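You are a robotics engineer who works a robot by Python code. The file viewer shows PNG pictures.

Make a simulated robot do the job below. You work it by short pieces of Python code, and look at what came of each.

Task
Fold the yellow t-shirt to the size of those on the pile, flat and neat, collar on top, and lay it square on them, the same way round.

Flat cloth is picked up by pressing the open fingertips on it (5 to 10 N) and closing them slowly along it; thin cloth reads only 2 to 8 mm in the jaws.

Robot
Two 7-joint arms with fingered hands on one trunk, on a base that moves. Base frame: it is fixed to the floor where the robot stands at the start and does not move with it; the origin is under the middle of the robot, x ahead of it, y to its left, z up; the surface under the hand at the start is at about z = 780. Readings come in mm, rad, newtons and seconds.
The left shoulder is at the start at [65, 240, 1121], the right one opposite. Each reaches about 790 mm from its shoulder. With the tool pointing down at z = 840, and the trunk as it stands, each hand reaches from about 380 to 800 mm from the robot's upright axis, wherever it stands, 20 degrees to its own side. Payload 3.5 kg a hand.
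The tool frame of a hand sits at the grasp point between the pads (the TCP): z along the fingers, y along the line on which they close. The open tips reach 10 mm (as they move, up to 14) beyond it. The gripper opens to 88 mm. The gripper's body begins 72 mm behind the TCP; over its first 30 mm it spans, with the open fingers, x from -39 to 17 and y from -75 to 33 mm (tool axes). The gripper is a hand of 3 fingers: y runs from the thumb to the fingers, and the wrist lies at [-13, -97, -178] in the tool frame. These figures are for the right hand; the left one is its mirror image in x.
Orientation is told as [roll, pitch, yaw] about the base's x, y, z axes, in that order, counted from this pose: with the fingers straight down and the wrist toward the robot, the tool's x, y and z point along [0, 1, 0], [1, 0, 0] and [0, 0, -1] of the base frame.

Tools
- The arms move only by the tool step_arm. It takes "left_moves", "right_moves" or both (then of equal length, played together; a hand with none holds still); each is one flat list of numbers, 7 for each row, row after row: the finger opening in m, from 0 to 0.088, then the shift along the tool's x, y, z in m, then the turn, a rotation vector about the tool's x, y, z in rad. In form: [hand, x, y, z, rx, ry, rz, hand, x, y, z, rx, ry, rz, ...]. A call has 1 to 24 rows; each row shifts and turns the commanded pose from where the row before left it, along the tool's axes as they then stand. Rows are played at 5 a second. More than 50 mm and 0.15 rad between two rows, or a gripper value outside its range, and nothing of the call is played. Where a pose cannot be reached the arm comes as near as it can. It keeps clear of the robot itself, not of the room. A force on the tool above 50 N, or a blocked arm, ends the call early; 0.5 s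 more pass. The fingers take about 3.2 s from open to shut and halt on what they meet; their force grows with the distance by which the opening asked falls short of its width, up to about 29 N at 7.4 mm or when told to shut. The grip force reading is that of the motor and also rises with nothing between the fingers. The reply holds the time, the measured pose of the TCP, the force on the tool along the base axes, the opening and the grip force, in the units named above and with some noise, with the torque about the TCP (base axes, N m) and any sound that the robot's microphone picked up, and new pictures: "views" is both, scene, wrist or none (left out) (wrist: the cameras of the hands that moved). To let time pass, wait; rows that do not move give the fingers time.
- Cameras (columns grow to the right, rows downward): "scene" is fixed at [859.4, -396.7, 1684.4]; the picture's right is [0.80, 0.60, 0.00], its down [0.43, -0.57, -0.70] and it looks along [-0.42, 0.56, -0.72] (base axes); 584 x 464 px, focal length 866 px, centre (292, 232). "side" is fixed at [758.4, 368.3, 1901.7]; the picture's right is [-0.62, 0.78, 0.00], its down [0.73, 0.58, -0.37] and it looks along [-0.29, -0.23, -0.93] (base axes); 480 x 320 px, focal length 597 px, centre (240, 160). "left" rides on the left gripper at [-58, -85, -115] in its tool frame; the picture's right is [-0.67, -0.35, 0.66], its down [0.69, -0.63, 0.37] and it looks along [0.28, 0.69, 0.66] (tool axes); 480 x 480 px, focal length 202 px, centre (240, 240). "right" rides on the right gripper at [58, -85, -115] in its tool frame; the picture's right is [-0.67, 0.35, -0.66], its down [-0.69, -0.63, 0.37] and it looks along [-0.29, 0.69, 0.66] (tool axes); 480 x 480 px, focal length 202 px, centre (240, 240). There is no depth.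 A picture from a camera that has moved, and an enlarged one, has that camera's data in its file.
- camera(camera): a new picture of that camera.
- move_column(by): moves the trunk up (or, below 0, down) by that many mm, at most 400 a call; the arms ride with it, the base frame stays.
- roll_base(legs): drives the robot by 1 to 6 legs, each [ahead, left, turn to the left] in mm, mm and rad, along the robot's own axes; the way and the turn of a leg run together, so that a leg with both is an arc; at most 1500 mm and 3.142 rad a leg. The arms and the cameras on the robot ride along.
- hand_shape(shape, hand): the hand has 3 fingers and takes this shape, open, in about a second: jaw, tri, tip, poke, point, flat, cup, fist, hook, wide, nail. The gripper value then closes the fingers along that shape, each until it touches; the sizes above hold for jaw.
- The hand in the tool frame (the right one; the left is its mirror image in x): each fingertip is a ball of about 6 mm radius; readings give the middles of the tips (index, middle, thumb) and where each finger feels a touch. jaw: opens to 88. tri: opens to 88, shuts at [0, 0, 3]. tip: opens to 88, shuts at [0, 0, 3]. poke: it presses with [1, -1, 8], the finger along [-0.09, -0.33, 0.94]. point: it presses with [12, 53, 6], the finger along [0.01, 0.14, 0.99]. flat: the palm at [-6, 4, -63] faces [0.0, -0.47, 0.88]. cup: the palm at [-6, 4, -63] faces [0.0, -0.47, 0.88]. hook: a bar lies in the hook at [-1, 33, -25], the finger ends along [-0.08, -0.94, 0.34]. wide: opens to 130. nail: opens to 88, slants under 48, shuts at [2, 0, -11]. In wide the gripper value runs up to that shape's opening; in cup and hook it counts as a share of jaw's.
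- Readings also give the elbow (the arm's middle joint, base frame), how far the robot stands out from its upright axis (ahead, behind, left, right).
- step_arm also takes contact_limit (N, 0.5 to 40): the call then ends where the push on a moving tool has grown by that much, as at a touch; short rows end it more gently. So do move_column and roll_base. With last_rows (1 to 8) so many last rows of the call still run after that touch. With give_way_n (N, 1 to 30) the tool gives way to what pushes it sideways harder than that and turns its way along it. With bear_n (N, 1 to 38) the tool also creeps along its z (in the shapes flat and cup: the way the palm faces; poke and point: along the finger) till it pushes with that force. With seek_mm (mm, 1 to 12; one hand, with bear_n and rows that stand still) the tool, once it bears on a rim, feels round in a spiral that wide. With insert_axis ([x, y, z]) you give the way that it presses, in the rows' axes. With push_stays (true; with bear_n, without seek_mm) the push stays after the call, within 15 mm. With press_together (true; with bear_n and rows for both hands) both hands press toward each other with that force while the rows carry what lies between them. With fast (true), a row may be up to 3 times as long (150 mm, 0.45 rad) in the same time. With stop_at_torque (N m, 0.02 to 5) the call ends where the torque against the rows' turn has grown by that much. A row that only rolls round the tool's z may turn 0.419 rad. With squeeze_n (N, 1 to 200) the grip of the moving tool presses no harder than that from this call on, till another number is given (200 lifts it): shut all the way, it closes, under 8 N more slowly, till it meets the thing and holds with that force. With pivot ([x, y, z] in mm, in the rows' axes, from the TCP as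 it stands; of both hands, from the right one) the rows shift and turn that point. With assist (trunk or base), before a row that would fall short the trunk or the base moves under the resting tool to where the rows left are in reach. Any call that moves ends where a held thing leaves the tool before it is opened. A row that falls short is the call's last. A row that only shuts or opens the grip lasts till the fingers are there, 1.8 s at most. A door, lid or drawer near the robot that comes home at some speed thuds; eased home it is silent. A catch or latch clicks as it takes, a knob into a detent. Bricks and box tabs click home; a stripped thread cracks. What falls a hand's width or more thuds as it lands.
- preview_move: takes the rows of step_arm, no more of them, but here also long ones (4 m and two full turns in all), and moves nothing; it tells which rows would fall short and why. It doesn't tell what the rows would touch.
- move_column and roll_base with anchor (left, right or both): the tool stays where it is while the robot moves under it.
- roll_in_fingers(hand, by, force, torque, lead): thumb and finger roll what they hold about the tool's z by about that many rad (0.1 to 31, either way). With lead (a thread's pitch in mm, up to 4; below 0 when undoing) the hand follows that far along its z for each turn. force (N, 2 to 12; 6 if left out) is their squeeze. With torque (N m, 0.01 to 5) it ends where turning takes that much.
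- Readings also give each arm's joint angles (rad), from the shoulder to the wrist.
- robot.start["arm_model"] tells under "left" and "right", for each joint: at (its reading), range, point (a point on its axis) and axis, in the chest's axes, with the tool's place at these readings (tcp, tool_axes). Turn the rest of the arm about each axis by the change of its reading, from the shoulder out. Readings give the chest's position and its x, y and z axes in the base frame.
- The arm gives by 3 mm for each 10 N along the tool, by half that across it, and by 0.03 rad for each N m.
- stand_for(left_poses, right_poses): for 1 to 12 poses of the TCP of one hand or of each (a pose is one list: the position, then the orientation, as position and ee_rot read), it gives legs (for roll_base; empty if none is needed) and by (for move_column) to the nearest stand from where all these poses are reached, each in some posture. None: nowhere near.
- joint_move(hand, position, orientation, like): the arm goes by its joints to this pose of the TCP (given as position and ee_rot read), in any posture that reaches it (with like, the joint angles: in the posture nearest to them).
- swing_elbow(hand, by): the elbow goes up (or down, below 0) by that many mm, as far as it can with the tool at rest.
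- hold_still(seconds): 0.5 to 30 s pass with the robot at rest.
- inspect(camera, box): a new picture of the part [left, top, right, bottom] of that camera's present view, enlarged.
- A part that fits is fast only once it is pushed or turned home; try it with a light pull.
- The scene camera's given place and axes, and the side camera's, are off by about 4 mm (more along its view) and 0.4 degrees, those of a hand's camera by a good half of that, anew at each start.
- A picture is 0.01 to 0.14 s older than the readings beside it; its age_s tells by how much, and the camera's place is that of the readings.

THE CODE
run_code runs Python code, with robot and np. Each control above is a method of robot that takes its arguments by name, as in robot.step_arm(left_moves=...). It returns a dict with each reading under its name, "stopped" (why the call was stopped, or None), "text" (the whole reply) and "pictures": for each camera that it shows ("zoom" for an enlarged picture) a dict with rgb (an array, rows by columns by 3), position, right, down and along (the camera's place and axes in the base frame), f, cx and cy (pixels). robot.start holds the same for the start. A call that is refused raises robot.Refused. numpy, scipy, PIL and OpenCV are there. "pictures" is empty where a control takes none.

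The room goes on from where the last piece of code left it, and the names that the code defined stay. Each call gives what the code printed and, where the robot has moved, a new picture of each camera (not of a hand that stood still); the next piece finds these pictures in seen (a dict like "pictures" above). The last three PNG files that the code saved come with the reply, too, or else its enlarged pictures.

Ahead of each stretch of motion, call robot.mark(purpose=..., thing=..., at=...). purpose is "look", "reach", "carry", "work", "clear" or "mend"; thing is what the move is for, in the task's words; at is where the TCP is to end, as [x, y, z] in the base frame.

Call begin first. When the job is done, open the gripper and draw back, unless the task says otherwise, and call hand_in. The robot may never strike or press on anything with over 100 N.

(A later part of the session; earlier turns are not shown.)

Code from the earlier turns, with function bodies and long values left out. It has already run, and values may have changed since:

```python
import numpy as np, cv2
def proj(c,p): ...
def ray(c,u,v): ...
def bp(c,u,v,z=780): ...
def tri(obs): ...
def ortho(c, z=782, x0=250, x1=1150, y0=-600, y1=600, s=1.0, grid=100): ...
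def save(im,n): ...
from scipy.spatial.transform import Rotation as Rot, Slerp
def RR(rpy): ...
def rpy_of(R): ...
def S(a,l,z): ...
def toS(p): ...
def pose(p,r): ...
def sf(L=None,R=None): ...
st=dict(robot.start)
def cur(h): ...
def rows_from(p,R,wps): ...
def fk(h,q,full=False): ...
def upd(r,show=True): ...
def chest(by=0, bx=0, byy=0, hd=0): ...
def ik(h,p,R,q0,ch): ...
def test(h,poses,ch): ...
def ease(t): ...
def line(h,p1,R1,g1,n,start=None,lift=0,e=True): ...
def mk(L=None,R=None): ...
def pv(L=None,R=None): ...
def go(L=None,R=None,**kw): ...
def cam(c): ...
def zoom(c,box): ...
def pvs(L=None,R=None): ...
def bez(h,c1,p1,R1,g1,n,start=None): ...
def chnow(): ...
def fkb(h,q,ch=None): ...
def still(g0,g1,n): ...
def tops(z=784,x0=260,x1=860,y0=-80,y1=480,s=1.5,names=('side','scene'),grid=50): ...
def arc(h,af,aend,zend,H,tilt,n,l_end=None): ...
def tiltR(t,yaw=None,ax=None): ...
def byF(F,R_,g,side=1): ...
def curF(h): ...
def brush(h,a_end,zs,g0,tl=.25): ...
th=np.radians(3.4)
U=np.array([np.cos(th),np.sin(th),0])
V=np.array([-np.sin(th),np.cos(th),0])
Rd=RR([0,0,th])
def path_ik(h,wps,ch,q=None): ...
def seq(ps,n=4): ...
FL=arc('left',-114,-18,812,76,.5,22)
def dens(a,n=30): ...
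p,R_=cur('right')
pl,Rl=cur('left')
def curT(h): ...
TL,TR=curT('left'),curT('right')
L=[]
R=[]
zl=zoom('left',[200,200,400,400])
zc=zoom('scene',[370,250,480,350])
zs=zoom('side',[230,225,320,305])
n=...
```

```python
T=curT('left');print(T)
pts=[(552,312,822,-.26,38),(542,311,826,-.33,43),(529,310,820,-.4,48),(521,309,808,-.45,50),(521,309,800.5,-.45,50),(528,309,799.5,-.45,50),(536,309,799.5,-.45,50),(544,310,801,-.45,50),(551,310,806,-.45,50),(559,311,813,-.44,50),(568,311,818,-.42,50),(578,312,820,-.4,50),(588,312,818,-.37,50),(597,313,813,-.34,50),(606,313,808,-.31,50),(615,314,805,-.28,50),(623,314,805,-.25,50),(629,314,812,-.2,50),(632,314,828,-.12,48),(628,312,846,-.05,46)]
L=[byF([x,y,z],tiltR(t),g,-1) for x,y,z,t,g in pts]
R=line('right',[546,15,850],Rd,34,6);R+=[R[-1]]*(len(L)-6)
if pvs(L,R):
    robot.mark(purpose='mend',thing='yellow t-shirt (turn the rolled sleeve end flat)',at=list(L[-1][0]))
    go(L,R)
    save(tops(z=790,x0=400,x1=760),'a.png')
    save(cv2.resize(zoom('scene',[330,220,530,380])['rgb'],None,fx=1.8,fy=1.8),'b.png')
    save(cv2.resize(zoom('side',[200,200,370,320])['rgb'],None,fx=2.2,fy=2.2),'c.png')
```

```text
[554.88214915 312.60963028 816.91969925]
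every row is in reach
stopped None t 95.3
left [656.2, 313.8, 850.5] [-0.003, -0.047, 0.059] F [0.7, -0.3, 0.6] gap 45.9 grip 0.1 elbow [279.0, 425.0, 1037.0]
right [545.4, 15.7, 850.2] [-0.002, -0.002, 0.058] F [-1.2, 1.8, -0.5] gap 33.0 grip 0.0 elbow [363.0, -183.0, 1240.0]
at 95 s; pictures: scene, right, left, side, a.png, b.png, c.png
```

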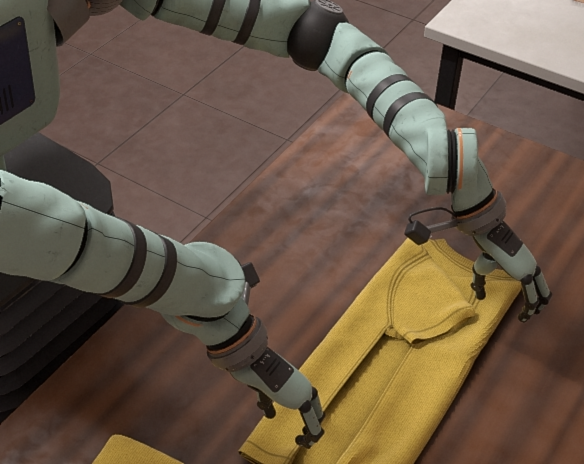

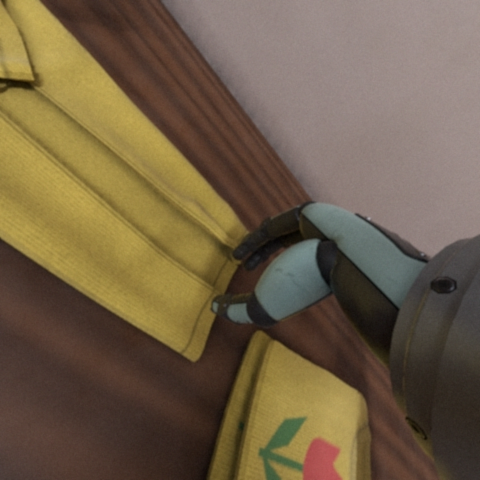

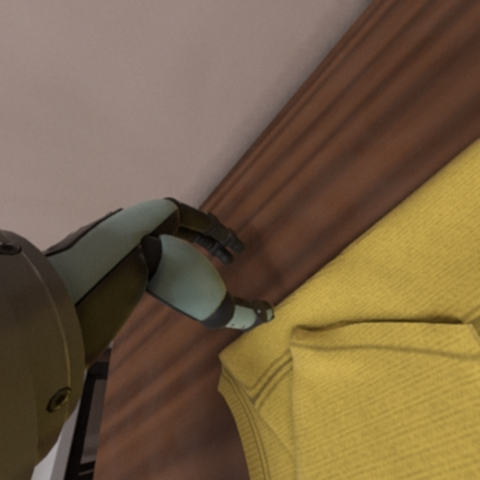

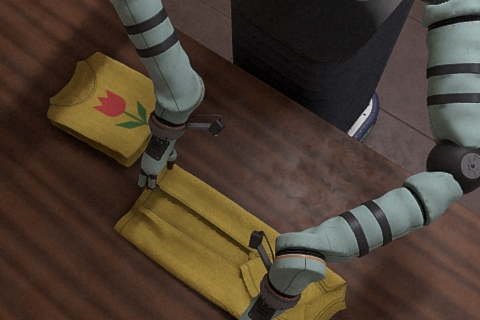

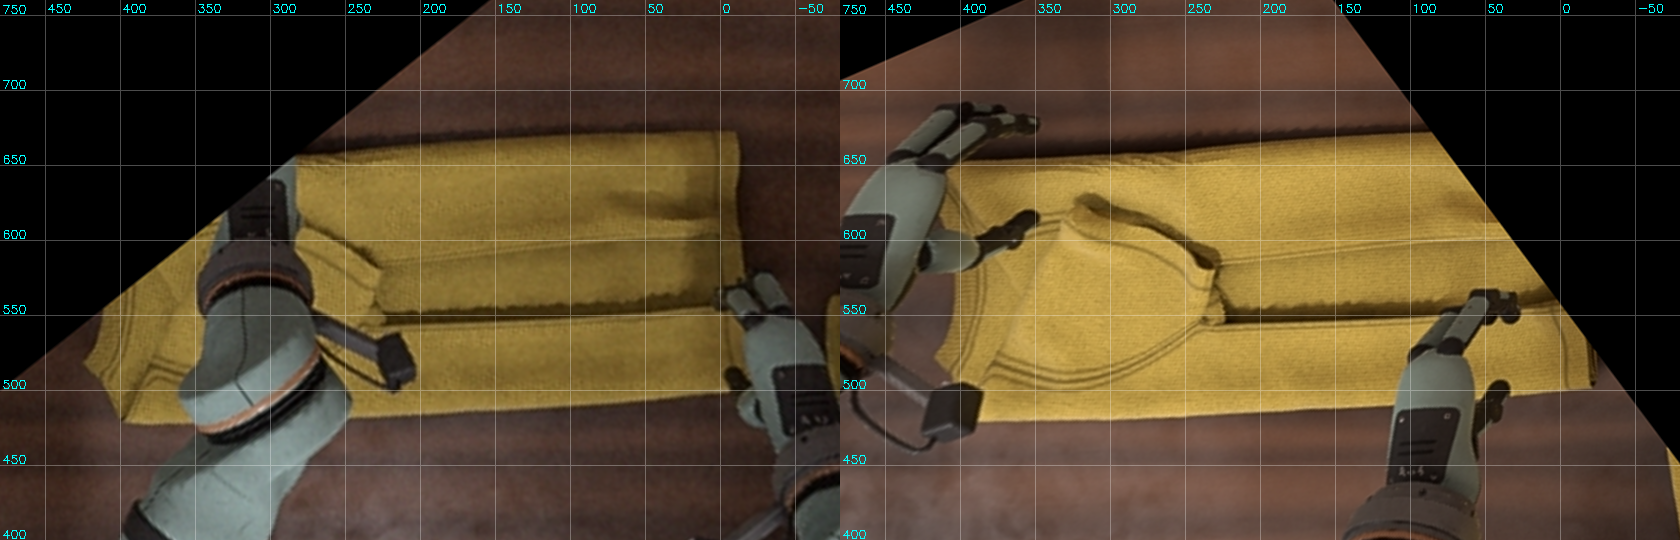

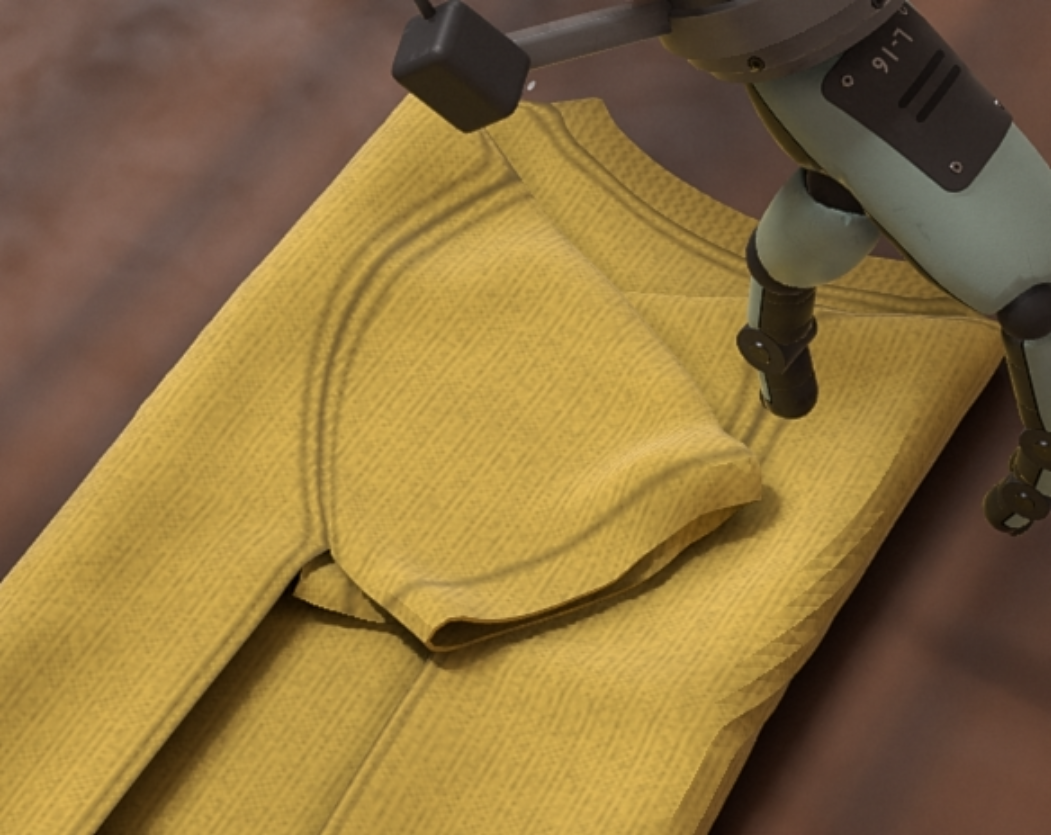

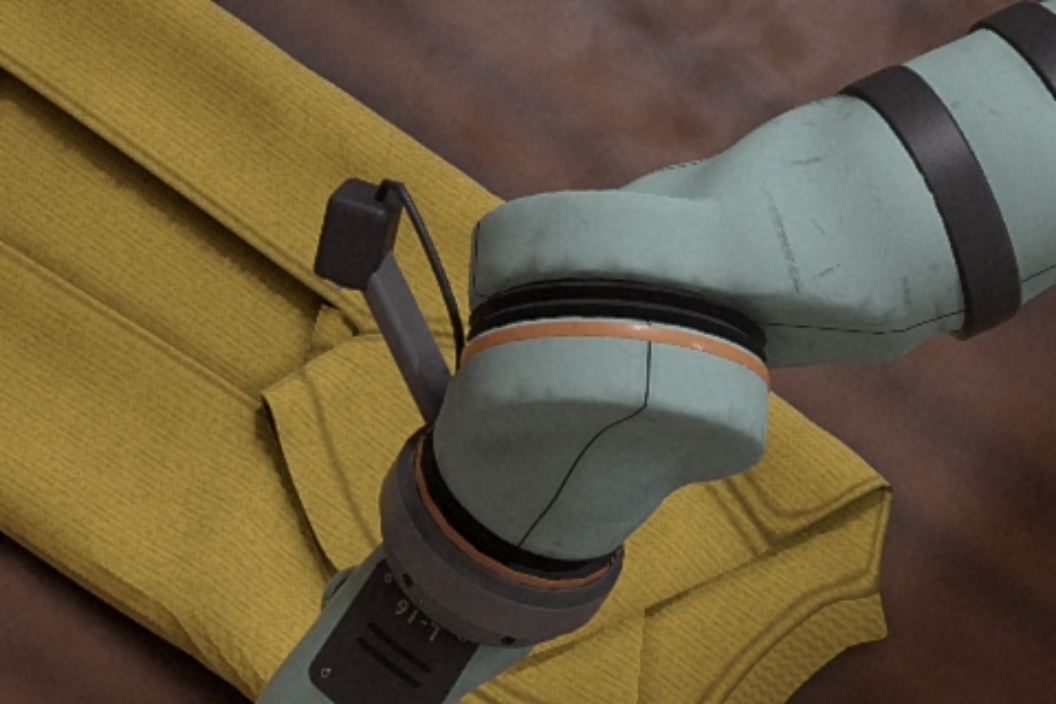

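```python
def RY(yaw,t=0,ax=None): return Rot.from_rotvec((U if ax is None else ax)*t).as_matrix()@RR([0,0,yaw])
# t<0 about U : fingers point to -y
print(RY(0,-.5)[:,2])
def summary(h,ps,ch,q=None,n=5):
    o=path_ik(h,seq(ps,n),ch,q)
    return [x[0] for x in o],[o[i][1] for i in range(n-1,len(o),n)]
for by in (-120,-80,0):
  for lf in ('far','near'):
    aL,aR=(35,-72) if lf=='far' else (-72,35)
    cpos,Cm=chest(by)
    c0=(chnow()[0]+[-by*.44,0,by*1.11],Rot.from_euler('y',np.radians(-by*.088)).as_matrix()@chnow()[1])
    c1=(c0[0]+V*200,c0[1])
    print('trunk',by,'left is',lf)
    for h,a,yw in(('left',aL,th-np.pi/2),('right',aR,th+np.pi/2)):
        e,q=summary(h,[cur(h),(S(a,25,850),RY(yw)),(S(a,25,792),RY(yw)),(S(a,90,900),RY(yw,-.15))],c0)
        e2,q2=summary(h,[(S(a,290,900),RY(yw,-.15)),(S(a,375,815),RY(yw,-.5)),(S(a,440,815),RY(yw,.2))],c1,q[-1])
        print(' ',h,max(e),max(e2),q[1],q2[0],q2[1])
```

```text
[ 0.02843299 -0.47858167 -0.87758256]
trunk -120 left is far
  left 0 0 [ 1.46  0.47 -0.66  1.09  1.92 -1.63 -0.31] [ 1.11  0.71 -0.25  1.18  2.39 -1.71 -0.67] [ 1.34  0.88 -0.58  1.27  2.18 -1.98 -0.31]
  right 48 0 [ 2.48  0.52 -2.53  1.62 -2.38 -0.63 -1.73] [ 2.52 -0.14 -2.55  0.85 -2.73 -1.2  -0.59] [ 2.3   0.2  -2.12  1.17 -2.7  -0.54 -1.29]
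trunk -120 left is near
  left 0 0 [ 1.3   0.65 -0.75  1.69  1.86 -1.54  0.05] [ 0.78  0.86 -0.19  1.75  2.34 -1.5  -0.53] [ 1.11  1.12 -0.54  1.83  2.22 -1.82 -0.09]
  right 42 36 [ 2.24  0.37 -2.54  0.95 -2.43 -1.06 -1.38] [ 2.16 -0.18 -2.5   0.19 -2.84 -1.54 -0.52] [ 2.   -0.09 -2.02  0.2  -2.84 -1.18 -0.97]
trunk -80 left is far
  left 0 0 [ 1.4   0.37 -0.67  0.88  1.88 -1.54 -0.51] [ 1.08  0.63 -0.29  0.97  2.37 -1.72 -0.84] [ 1.26  0.78 -0.6   1.12  2.07 -1.89 -0.46]
  right 0 0 [ 2.28  0.45 -2.52  1.49 -2.37 -0.63 -1.79] [ 2.28 -0.2  -2.55  0.66 -2.81 -1.23 -0.57] [ 2.1   0.12 -2.1   1.01 -2.78 -0.58 -1.29]
trunk -80 left is near
  left 0 0 [ 1.2   0.59 -0.8   1.56  1.8  -1.45 -0.11] [ 0.74  0.81 -0.29  1.61  2.33 -1.46 -0.7 ] [ 1.03  1.04 -0.61  1.73  2.1  -1.73 -0.22]
  right 41 49 [ 2.01  0.27 -2.55  0.7  -2.41 -1.14 -1.36] [ 2.02 -0.2  -2.55  0.18 -2.84 -1.45 -0.6 ] [ 1.87 -0.12 -2.05  0.2  -2.84 -1.09 -1.07]
trunk 0 left is far
  left 15 12 [ 1.46  0.14 -1.49  0.2   2.71 -1.23 -1.13] [ 1.23  0.44 -0.84  0.19  2.84 -1.69 -1.38] [ 1.39  0.62 -1.39  0.58  2.51 -1.41 -1.05]
  right 0 29 [ 1.83  0.33 -2.4   1.11 -2.59 -0.69 -1.67] [ 1.81 -0.28 -2.55  0.28 -2.84 -1.32 -0.65] [ 1.59 -0.24 -2.1   0.19 -2.84 -0.98 -1.2 ]
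trunk 0 left is near
  left 0 0 [ 1.05  0.42 -0.87  1.2   1.75 -1.28 -0.46] [ 0.7   0.66 -0.44  1.22  2.35 -1.46 -1.02] [ 0.9   0.86 -0.74  1.44  1.93 -1.56 -0.49]
  right 26 86 [ 1.53  0.1  -2.17  0.19 -2.84 -1.24 -1.27] [ 1.76 -0.2  -2.55  0.19 -2.84 -1.26 -0.8 ] [ 1.6  -0.16 -2.09  0.19 -2.84 -0.92 -1.27]
at 95 s; pictures: none, as the robot has not moved
```

```python
yL,yR=th-np.radians(70),th+np.radians(70)
gL,gR=(44.8,28.7),(-76.8,26.8)
L=line('left',S(*gL,915),RY(yL),30,16,lift=12);R=line('right',S(*gR,915),RY(yR),30,16)
if pvs(L,R):
    robot.mark(purpose='reach',thing='yellow t-shirt (both hem corners)',at=list(S(*gL,835)))
    go(L,R)
    upd(robot.move_column(by=-80));print(st['left_joint angles'],st['right_joint angles'],st['chest position'])
    save(np.hstack([ortho(cam(c),z=788,x0=470,x1=700,y0=-70,y1=110,s=3,grid=20) for c in ('left','right','side')]),'a.png')
```

```text
every row is in reach
stopped None t 99.5
left [646.5, 13.5, 915.2] [0.005, 0.0, -1.161] F [1.1, 0.0, 1.5] gap 30.9 grip 0.1 elbow [365.0, 248.0, 1075.0]
right [525.1, 2.8, 914.6] [-0.002, 0.0, 1.276] F [0.3, 0.7, -0.5] gap 30.9 grip 0.2 elbow [342.0, -205.0, 1305.0]
stopped None t 101.1
left [645.2, 13.6, 837.2] [0.003, 0.003, -1.161] F [0.8, 0.5, 1.4] gap 30.9 grip 0.1 elbow [388.0, 271.0, 953.0]
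right [524.4, 3.1, 837.5] [-0.005, -0.005, 1.274] F [-0.2, 1.1, -0.2] gap 30.9 grip 0.1 elbow [367.0, -227.0, 1234.0]
[1.349, 0.435, -0.607, 1.148, 1.639, -1.52, -0.007] [2.412, 0.56, -2.464, 1.735, -2.337, -0.271, -1.709] [50.5, 0.2, 1060.2]
at 101 s; pictures: scene, right, left, side, a.png
```

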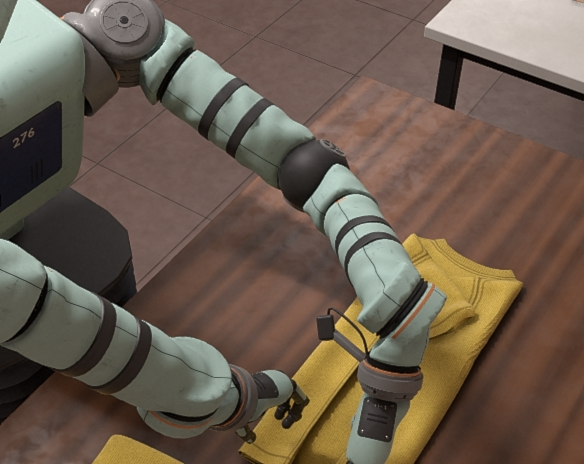

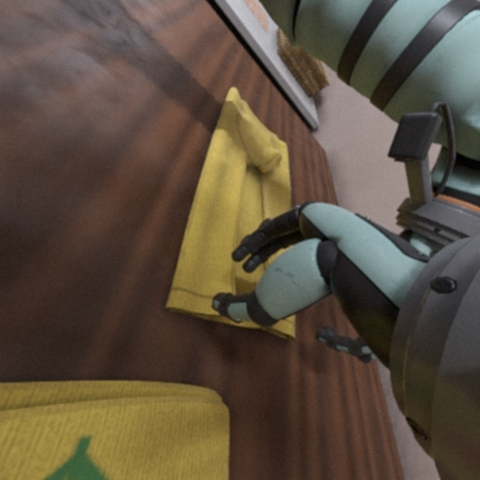

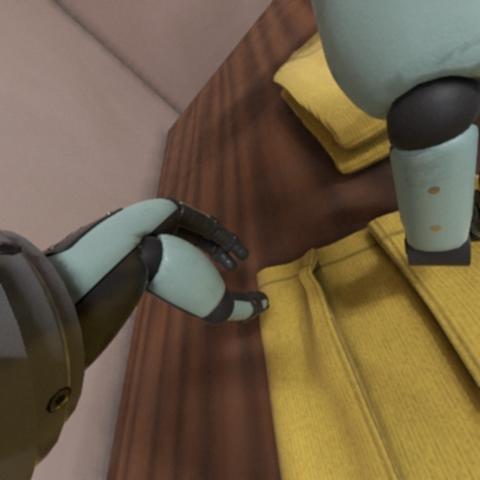

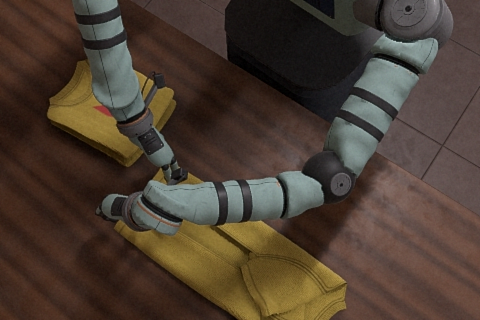

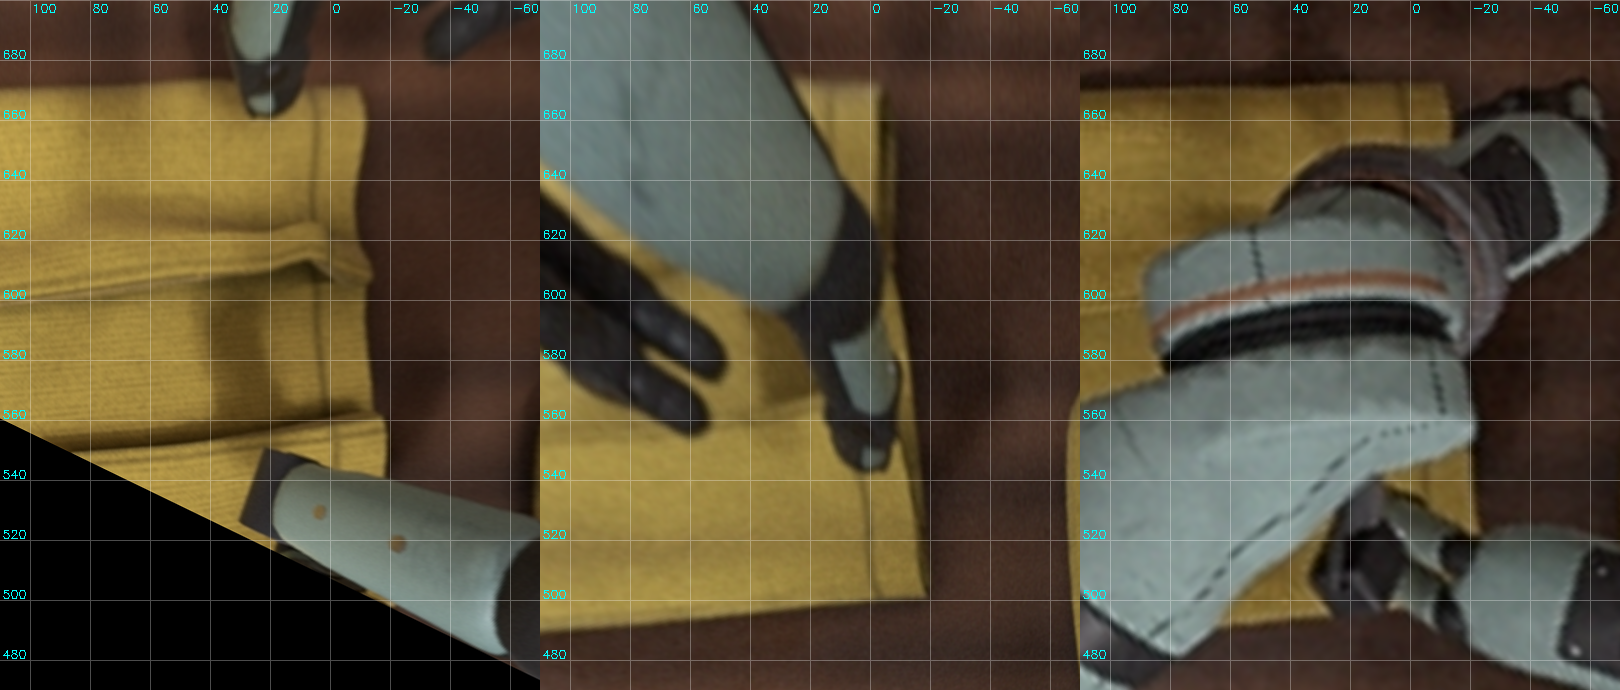

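```python
robot.mark(purpose='work',thing='yellow t-shirt (pinch both hem corners)',at=[641,26,791])
L=line('left',[645,17,795],RY(yL),31,6,start=(*cur('left'),31));R=line('right',[525,9.5,795],RY(yR),31,6,start=(*cur('right'),31))
if pvs(L,R):
    go(L,R)
    def pinch(h,g,side,d,n0=6,n=10):
        p,R_=cur(h);y=R_[:,1]*[1,1,0]*side
        return [(p,R_,g)]*n0+[(p+y*d*min(1,t*1.25),R_,g*(1-t)) for t in np.linspace(0,1,n+1)[1:]]+[(p+y*d,R_,0)]*2
    go(pinch('left',31,-1,11),pinch('right',31,1,11),bear_n=7,squeeze_n=13);print(st['left_fingertips'],st['right_fingertips'])
    save(np.hstack([zoom('left',[190,190,390,390])['rgb'],zoom('right',[140,190,340,390])['rgb']]),'a.png')
```

```text
every row is in reach
stopped None t 103.3
left [645.8, 16.1, 793.1] [0.0, -0.003, -1.161] F [0.3, -0.1, 4.3] gap 30.9 grip 0.1 elbow [379.0, 269.0, 932.0]
right [524.9, 9.8, 793.3] [0.005, 0.005, 1.285] F [-0.3, 0.1, 3.8] gap 30.3 grip 0.0 elbow [385.0, -223.0, 1197.0]
stopped None t 107.2
left [641.2, 25.3, 790.5] [0.0, -0.007, -1.161] F [0.9, -2.7, 7.5] gap 10.9 grip 13.1 elbow [375.0, 279.0, 927.0]
right [527.6, 20.1, 791.2] [0.005, 0.004, 1.283] F [-0.1, -1.1, 6.3] gap 7.1 grip 12.7 elbow [387.0, -212.0, 1193.0]
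[[-4.0, 8.5, 1.9], [8.7, 8.3, 2.5], [-0.4, -5.5, -0.2]] [[5.4, 6.0, 2.8], [-10.4, 5.5, 1.4], [0.1, -4.0, 0.9]]
at 107 s; pictures: scene, right, left, side, a.png
```

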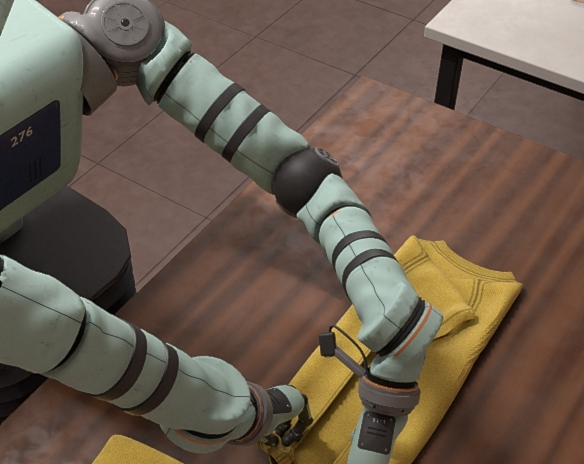

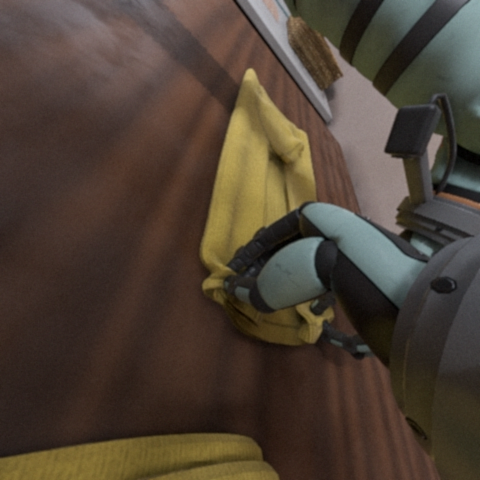

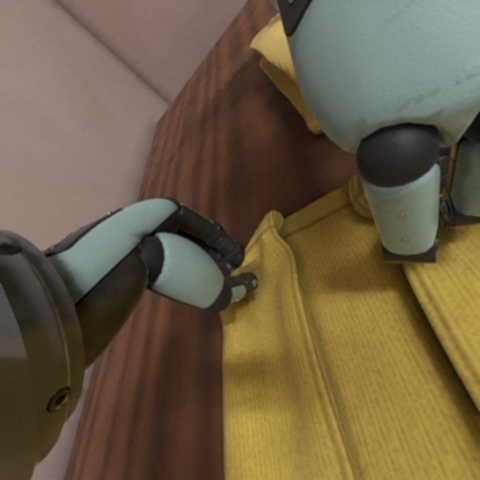

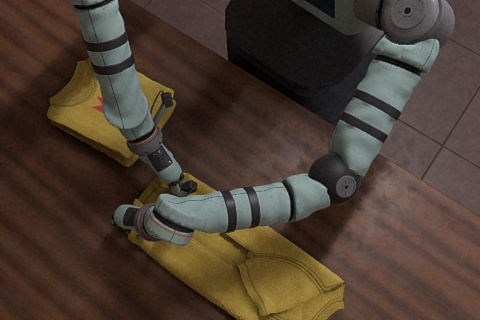

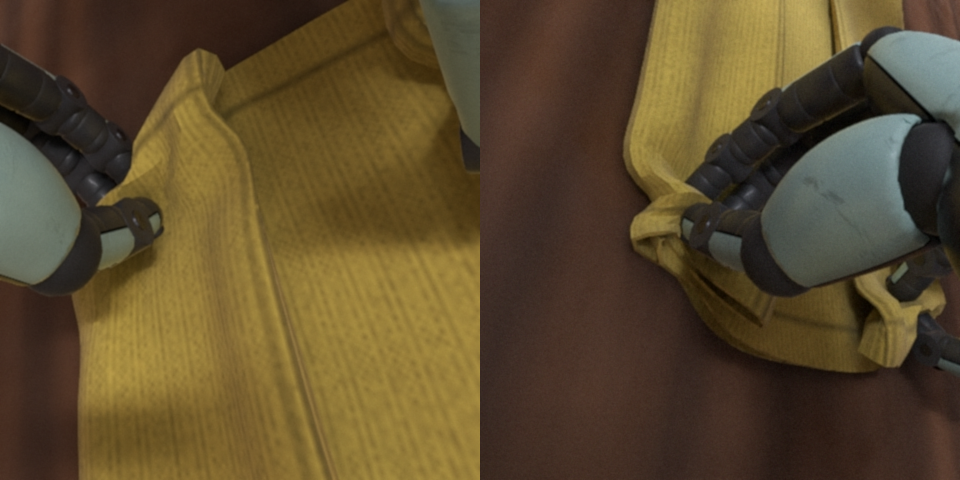

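```python
def arc3(h,yaw,n,l1,z1,t1):
    p,_=cur(h);a0,l0=toS(p);o=[]
    ph1=np.arccos((205-l1)/(205-l0))
    for i in range(1,n+1):
        t=i/n;ph=ph1*(.5*t+.5*ease(t))
        o.append((S(a0,205-(205-l0)*np.cos(ph),p[2]+(z1-p[2])*np.sin(ph)/np.sin(ph1)),RY(yaw,t1*t),0))
    return o
print(toS(cur('left')[0]),toS(cur('right')[0]))
L=arc3('left',yL,12,120,922,-.2);R=arc3('right',yR,12,121,922,-.2)
if pvs(L,R):
    robot.mark(purpose='work',thing='yellow t-shirt (fold the hem up to the shoulders)',at=list(S(41,368,818)))
    go(L,R);print(st['left_joint angles'],st['right_joint angles'])
    save(np.hstack([zoom('left',[160,120,460,420])['rgb'],zoom('right',[100,120,400,420])['rgb']]),'a.png')
    save(cv2.resize(zoom('scene',[240,240,540,464])['rgb'],None,fx=1.8,fy=1.8),'b.png')
```

```text
[40.7007274  40.95828108] [-73.00771019  42.50463801]
every row is in reach
stopped None t 111.1
left [637.5, 105.7, 920.2] [-0.072, -0.185, -1.154] F [1.4, 0.0, 1.7] gap 8.5 grip 12.8 elbow [369.0, 352.0, 965.0]
right [523.4, 99.2, 919.4] [-0.071, 0.188, 1.276] F [-1.0, 0.0, -1.5] gap 3.1 grip 13.5 elbow [306.0, -106.0, 1271.0]
[1.271, 0.686, -0.415, 1.328, 1.955, -1.611, -0.028] [2.69, 0.194, -2.52, 1.431, -2.648, -0.607, -0.829]
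at 111 s; pictures: scene, right, left, side, a.png, b.png
```

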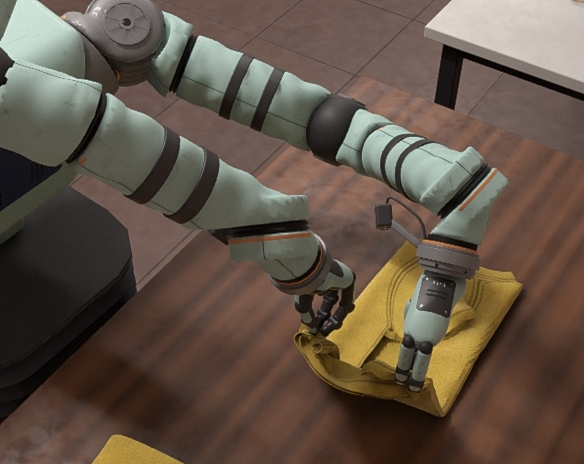

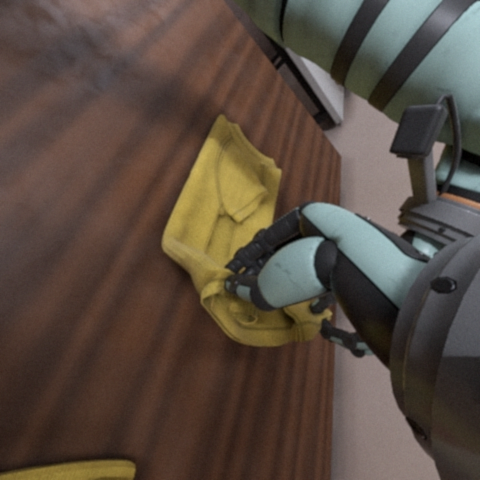

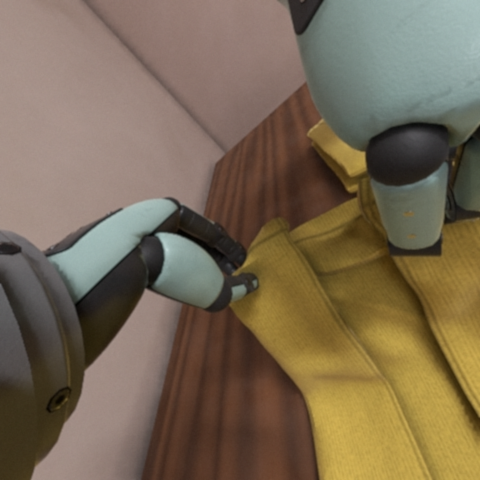

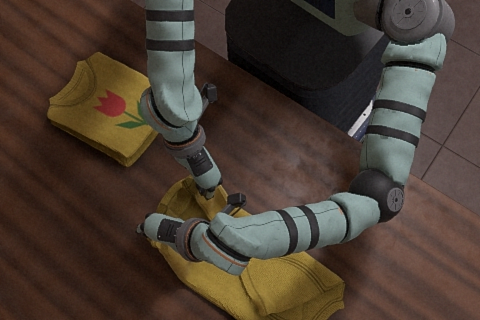

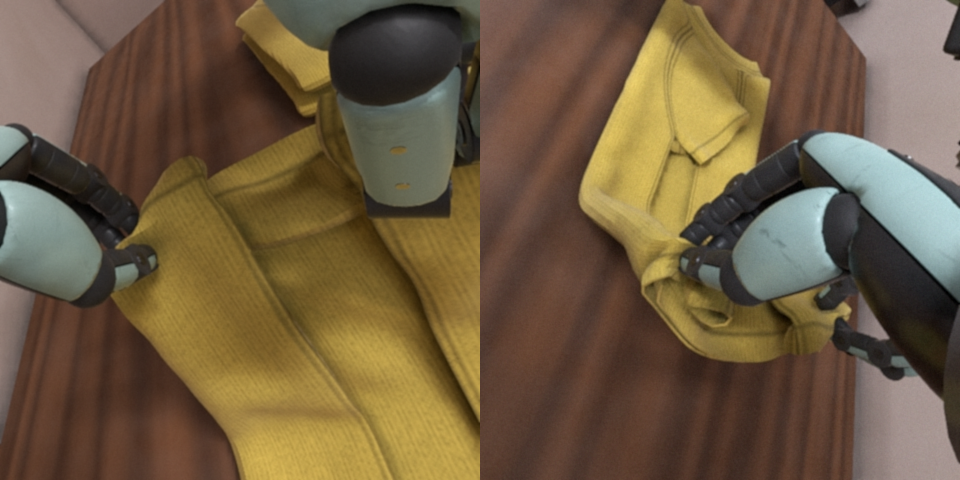

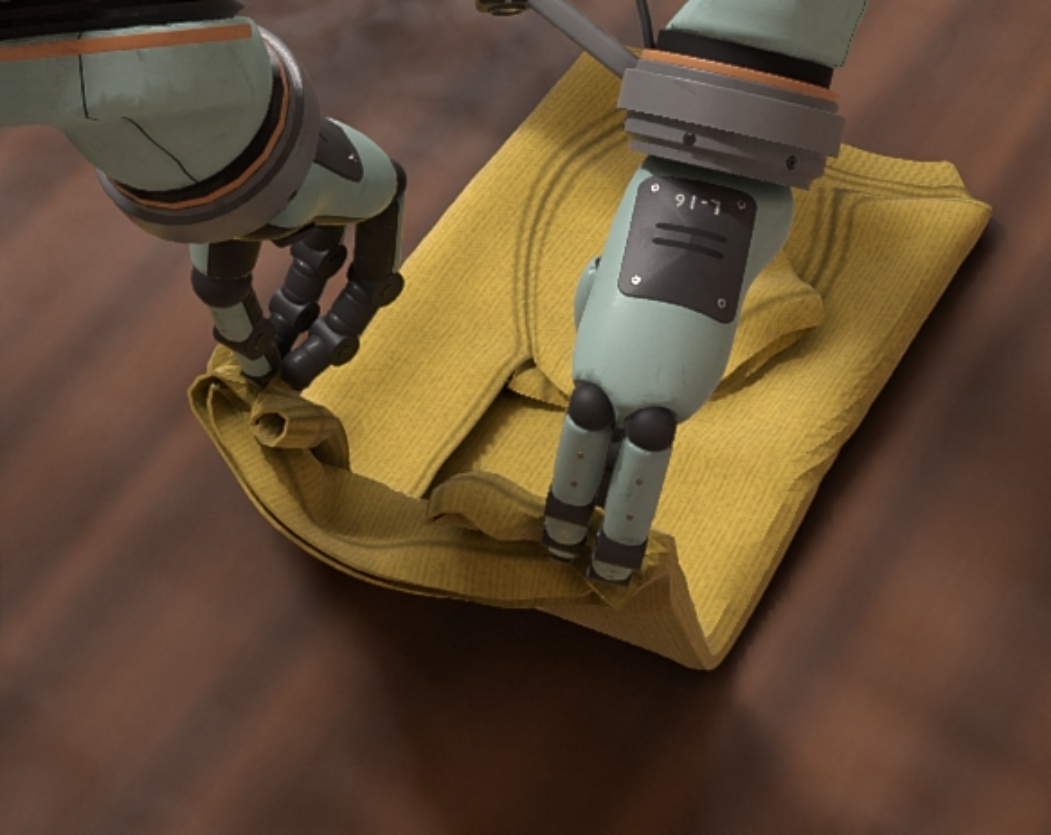

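```python
r=upd(robot.roll_base(legs=[[-10,170,0]]));print(r['robot x, y, heading'],st['chest position'])
print(toS(cur('left')[0]),toS(cur('right')[0]))
save(np.hstack([zoom('left',[120,120,480,480])['rgb'],zoom('right',[60,100,420,460])['rgb']]),'a.png')
save(cv2.resize(zoom('scene',[300,180,584,440])['rgb'],None,fx=1.8,fy=1.8),'b.png')
```

```text
stopped None t 113.2
left [627.8, 280.2, 920.1] [-0.072, -0.185, -1.154] F [0.5, 1.2, 2.4] gap 8.5 grip 12.7 elbow [360.0, 527.0, 965.0]
right [513.5, 274.3, 919.7] [-0.071, 0.188, 1.274] F [0.4, 1.7, -0.4] gap 2.4 grip 13.3 elbow [296.0, 69.0, 1271.0]
[-13.6, 173.2, -0.004] [40.9, 176.4, 1060.3]
[ 42.44150833 296.20431862] [-72.0072116  297.09342214]
at 113 s; pictures: scene, right, left, side, a.png, b.png
```

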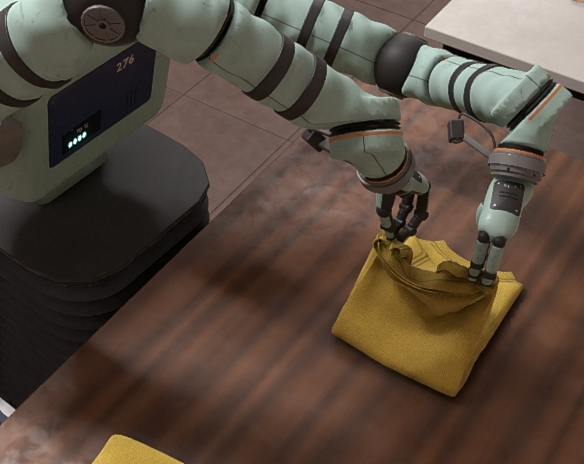

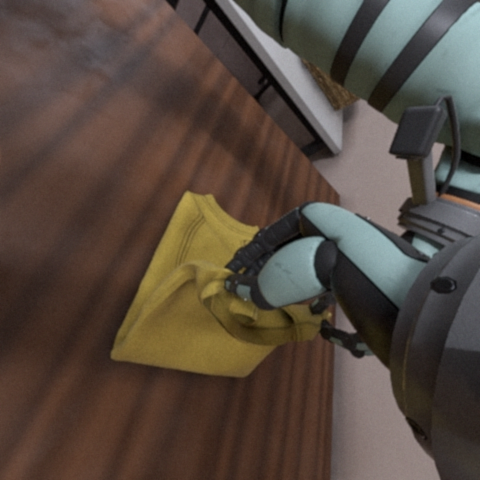

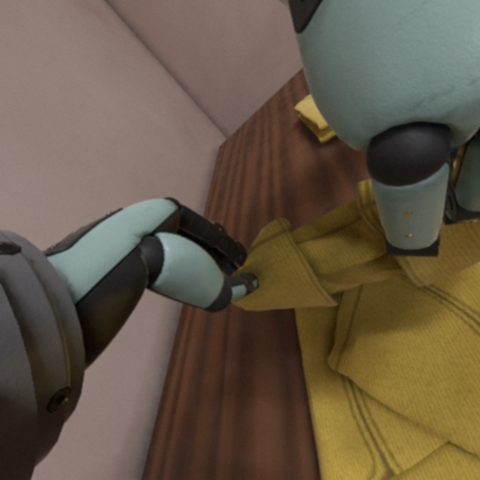

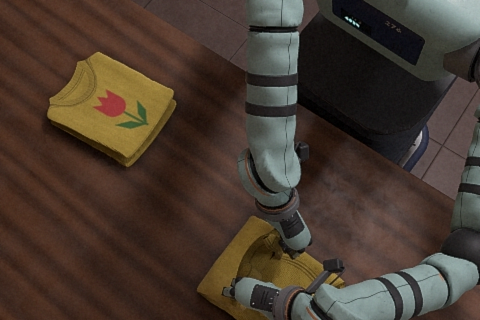

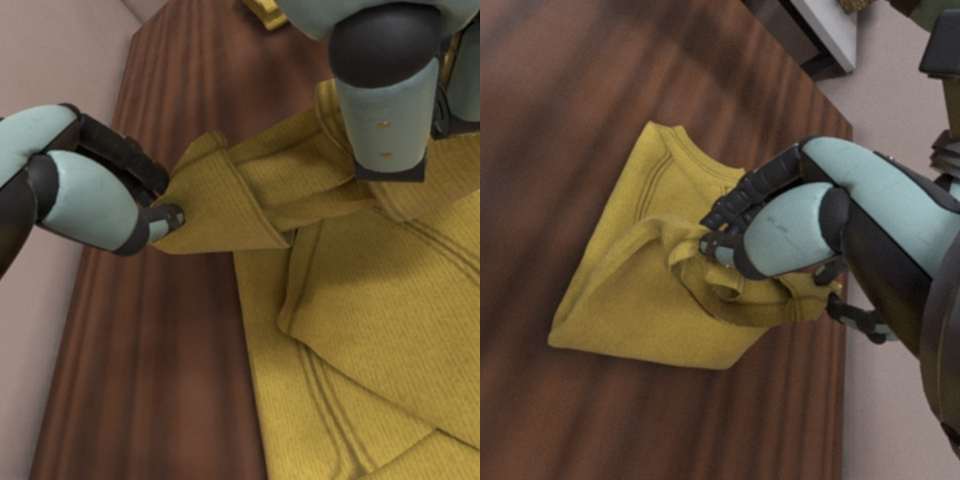

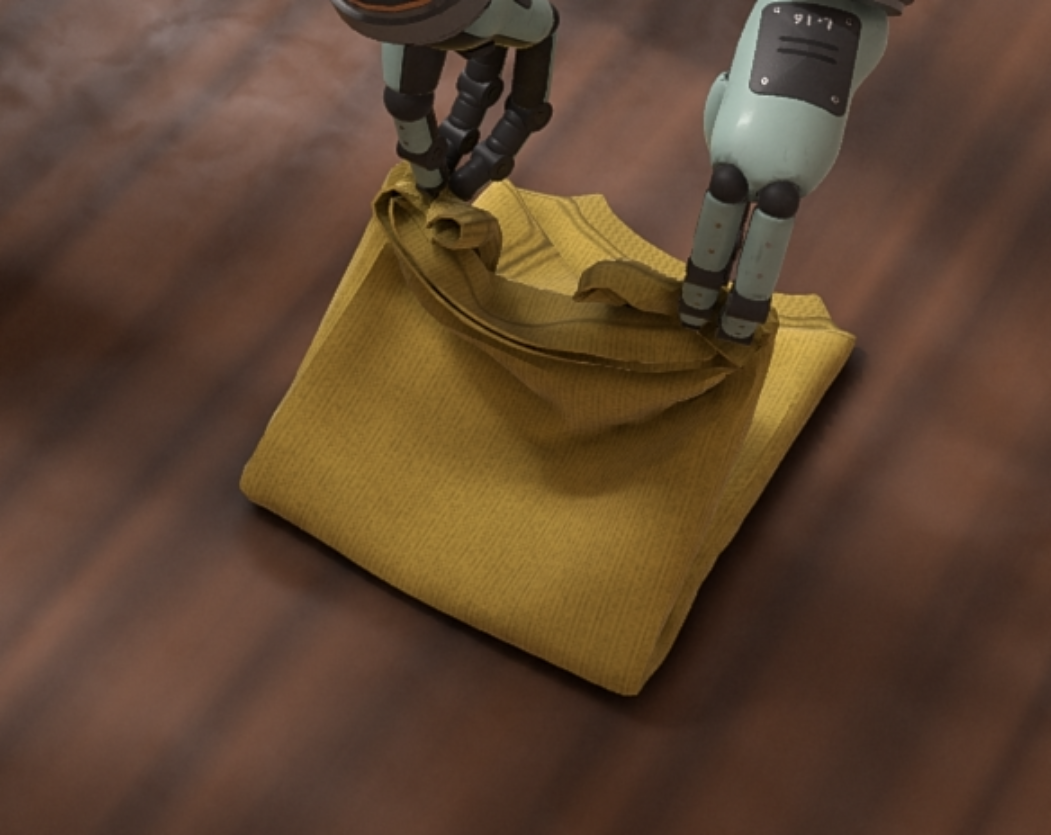

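```python
def arc4(h,yaw,n,a1,l1,z1,t0,t1):
    p,_=cur(h);a0,l0=toS(p);o=[]
    for i in range(1,n+1):
        t=i/n;s=.5*t+.5*ease(t)
        o.append((S(a0+(a1-a0)*min(1,1.6*s),l0+(l1-l0)*(s+.2*np.sin(np.pi*s)*.8),p[2]+(z1-p[2])*(s-.08*np.sin(np.pi*s))),RY(yaw,t0+(t1-t0)*t),0))
    return o
save(tops(z=795,x0=440,x1=720,y0=120,y1=460,s=2),'c.png')
L=arc4('left',yL,12,47,358,824,-.2,-.5);R=arc4('right',yR,12,-79,359,824,-.2,-.5)
if pvs(L,R):
    go(L,R);print(st['left_joint angles'],st['right_joint angles'])
    save(tops(z=795,x0=440,x1=720,y0=120,y1=460,s=2),'a.png')
    save(cv2.resize(zoom('scene',[320,200,550,400])['rgb'],None,fx=1.8,fy=1.8),'b.png')
```

```text
right hand would fall short: row 1, 2, 3, 4, 5, 6, 7, 8, 9, 10, 11, 12 (row 1: the arm would meet the robot's body; short by 4.0 mm and 0.017 rad; another posture of the arm reaches the last pose; with assist the robot looks for a place from which the rows are in reach)
at 113 s; pictures: scene, side, c.png
```

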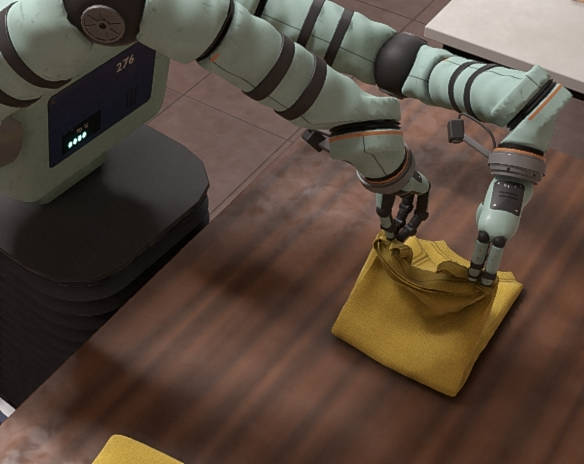

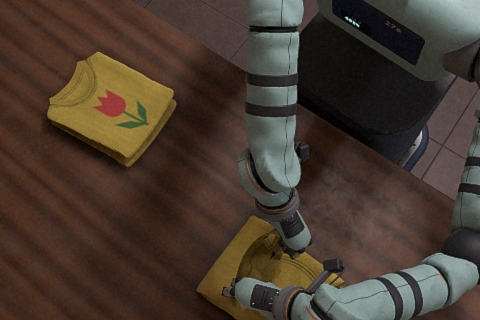

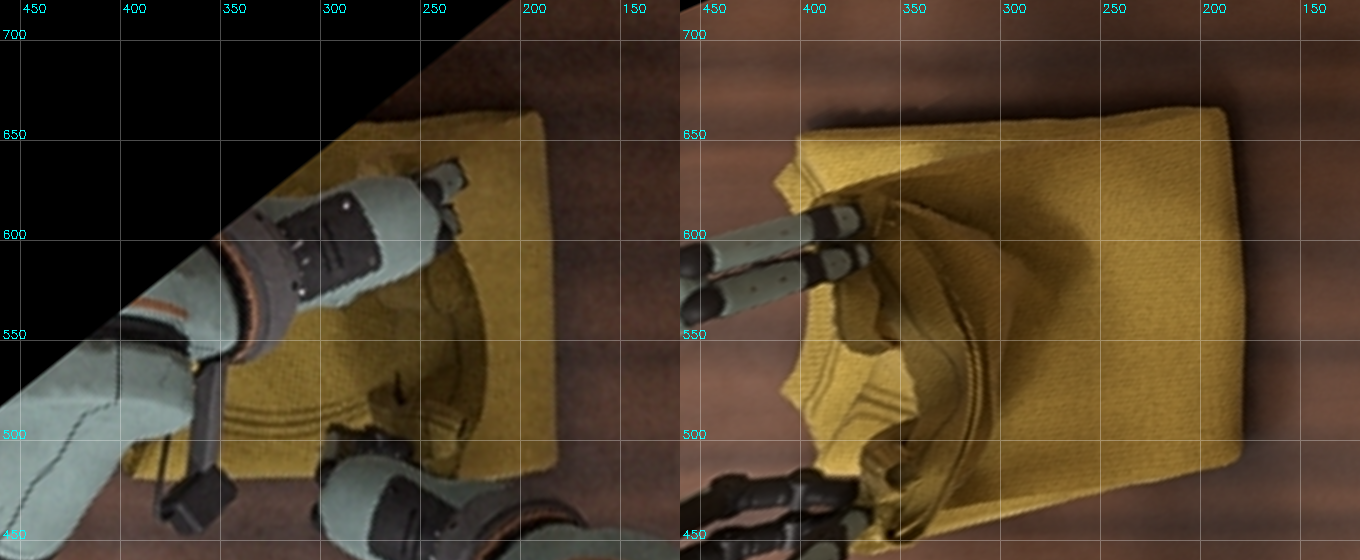

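```python
def arc5(h,y0,y1,n,a1,l1,z1,t0,t1,k=.1):
    p,_=cur(h);a0,l0=toS(p);o=[]
    for i in range(1,n+1):
        t=i/n;s=.5*t+.5*ease(t)
        o.append((S(a0+(a1-a0)*min(1,1.6*s),l0+(l1-l0)*(s+k*np.sin(np.pi*s)),p[2]+(z1-p[2])*s),RY(y0+(y1-y0)*t,t0+(t1-t0)*t),0))
    return o
for y1,t1,k in((yR,-.2,0),(yR,-.2,-.15),(yR-.3,-.3,0),(yR+.2,-.3,0),(yR,0,0),(yR,-.5,-.2)):
    print(round(y1,2),t1,k,end=' ');pvs(None,arc5('right',yR,y1,10,-79,359,824,-.2,t1,k))
print(st['right_joint angles'],st['right_elbow'])
```

```text
1.28 -0.2 0 right hand would fall short: row 2, 3, 4, 5, 6, 7, 8, 9, 10 (row 2: the arm would meet the robot's body; short by 6.0 mm and 0.0 rad; another posture of the arm reaches the last pose; with assist the robot looks for a place from which the rows are in reach)
1.28 -0.2 -0.15 right hand would fall short: row 3, 5, 6, 7, 8, 9, 10 (row 3: the arm would meet the robot's body; short by 11.0 mm and 0.0 rad; another posture of the arm reaches the last pose; with assist the robot looks for a place from which the rows are in reach)
0.98 -0.3 0 right hand would fall short: row 1, 2, 3, 4, 5, 6, 7, 8, 9, 10 (row 1: the arm would meet the robot's body; short by 5.0 mm and 0.017 rad; another posture of the arm reaches the last pose; with assist the robot looks for a place from which the rows are in reach)
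1.48 -0.3 0 right hand would fall short: row 2, 3, 4, 5, 6, 7, 8, 9, 10 (row 2: the arm would meet the robot's body; short by 9.0 mm and 0.017 rad; another posture of the arm reaches the last pose; with assist the robot looks for a place from which the rows are in reach)
1.28 0 0 right hand would fall short: row 6, 7, 8, 9 (row 6: the arm would meet the robot's body; short by 13.0 mm and 0.017 rad; another posture of the arm reaches the last pose; with assist the robot looks for a place from which the rows are in reach)
1.28 -0.5 -0.2 right hand would fall short: row 1, 2, 3, 4, 5, 6, 7, 8, 9, 10 (row 1: the arm would meet the robot's body; short by 4.0 mm and 0.017 rad; another posture of the arm reaches the last pose; with assist the robot looks for a place from which the rows are in reach)
[2.691, 0.194, -2.52, 1.433, -2.648, -0.609, -0.829] [296.0, 69.0, 1271.0]
at 113 s; pictures: scene, side
```

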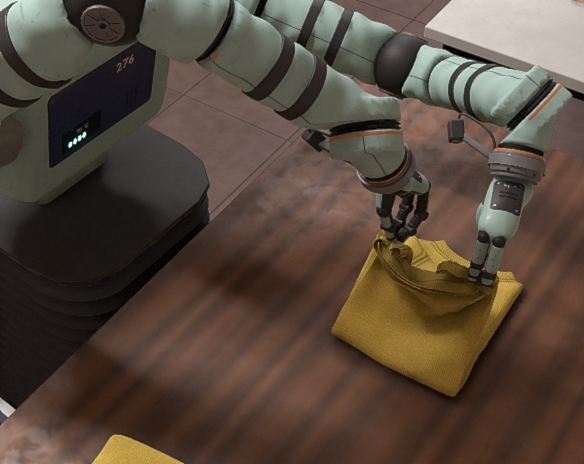

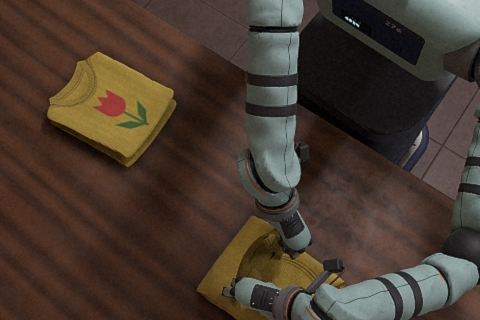

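```python
upd(robot.swing_elbow(hand='right',by=-90));print(st['right_joint angles'])
L=arc5('left',yL,yL,12,47,358,824,-.2,-.5);R=arc5('right',yR,yR,12,-79,359,824,-.2,-.5)
if pvs(L,R):
    go(L,R);print(st['left_joint angles'],st['right_joint angles'])
    save(tops(z=795,x0=440,x1=720,y0=120,y1=460,s=2),'a.png')
    save(cv2.resize(zoom('scene',[320,200,550,400])['rgb'],None,fx=1.8,fy=1.8),'b.png')
```

```text
stopped None t 113.8
left [627.6, 280.0, 920.3] [-0.072, -0.185, -1.154] F [0.5, 0.8, 1.9] gap 8.5 grip 13.3 elbow [360.0, 527.0, 965.0]
right [513.5, 274.3, 919.7] [-0.071, 0.188, 1.274] F [-0.5, 2.1, -1.3] gap 2.4 grip 13.3 elbow [296.0, 69.0, 1271.0]
[2.691, 0.192, -2.52, 1.431, -2.648, -0.609, -0.827]
right hand would fall short: row 1, 2, 3, 4, 5, 6, 7, 8, 9, 10, 11, 12 (row 1: the arm would meet the robot's body; short by 4.0 mm and 0.017 rad; another posture of the arm reaches the last pose; with assist the robot looks for a place from which the rows are in reach)
at 114 s; pictures: scene, side
```

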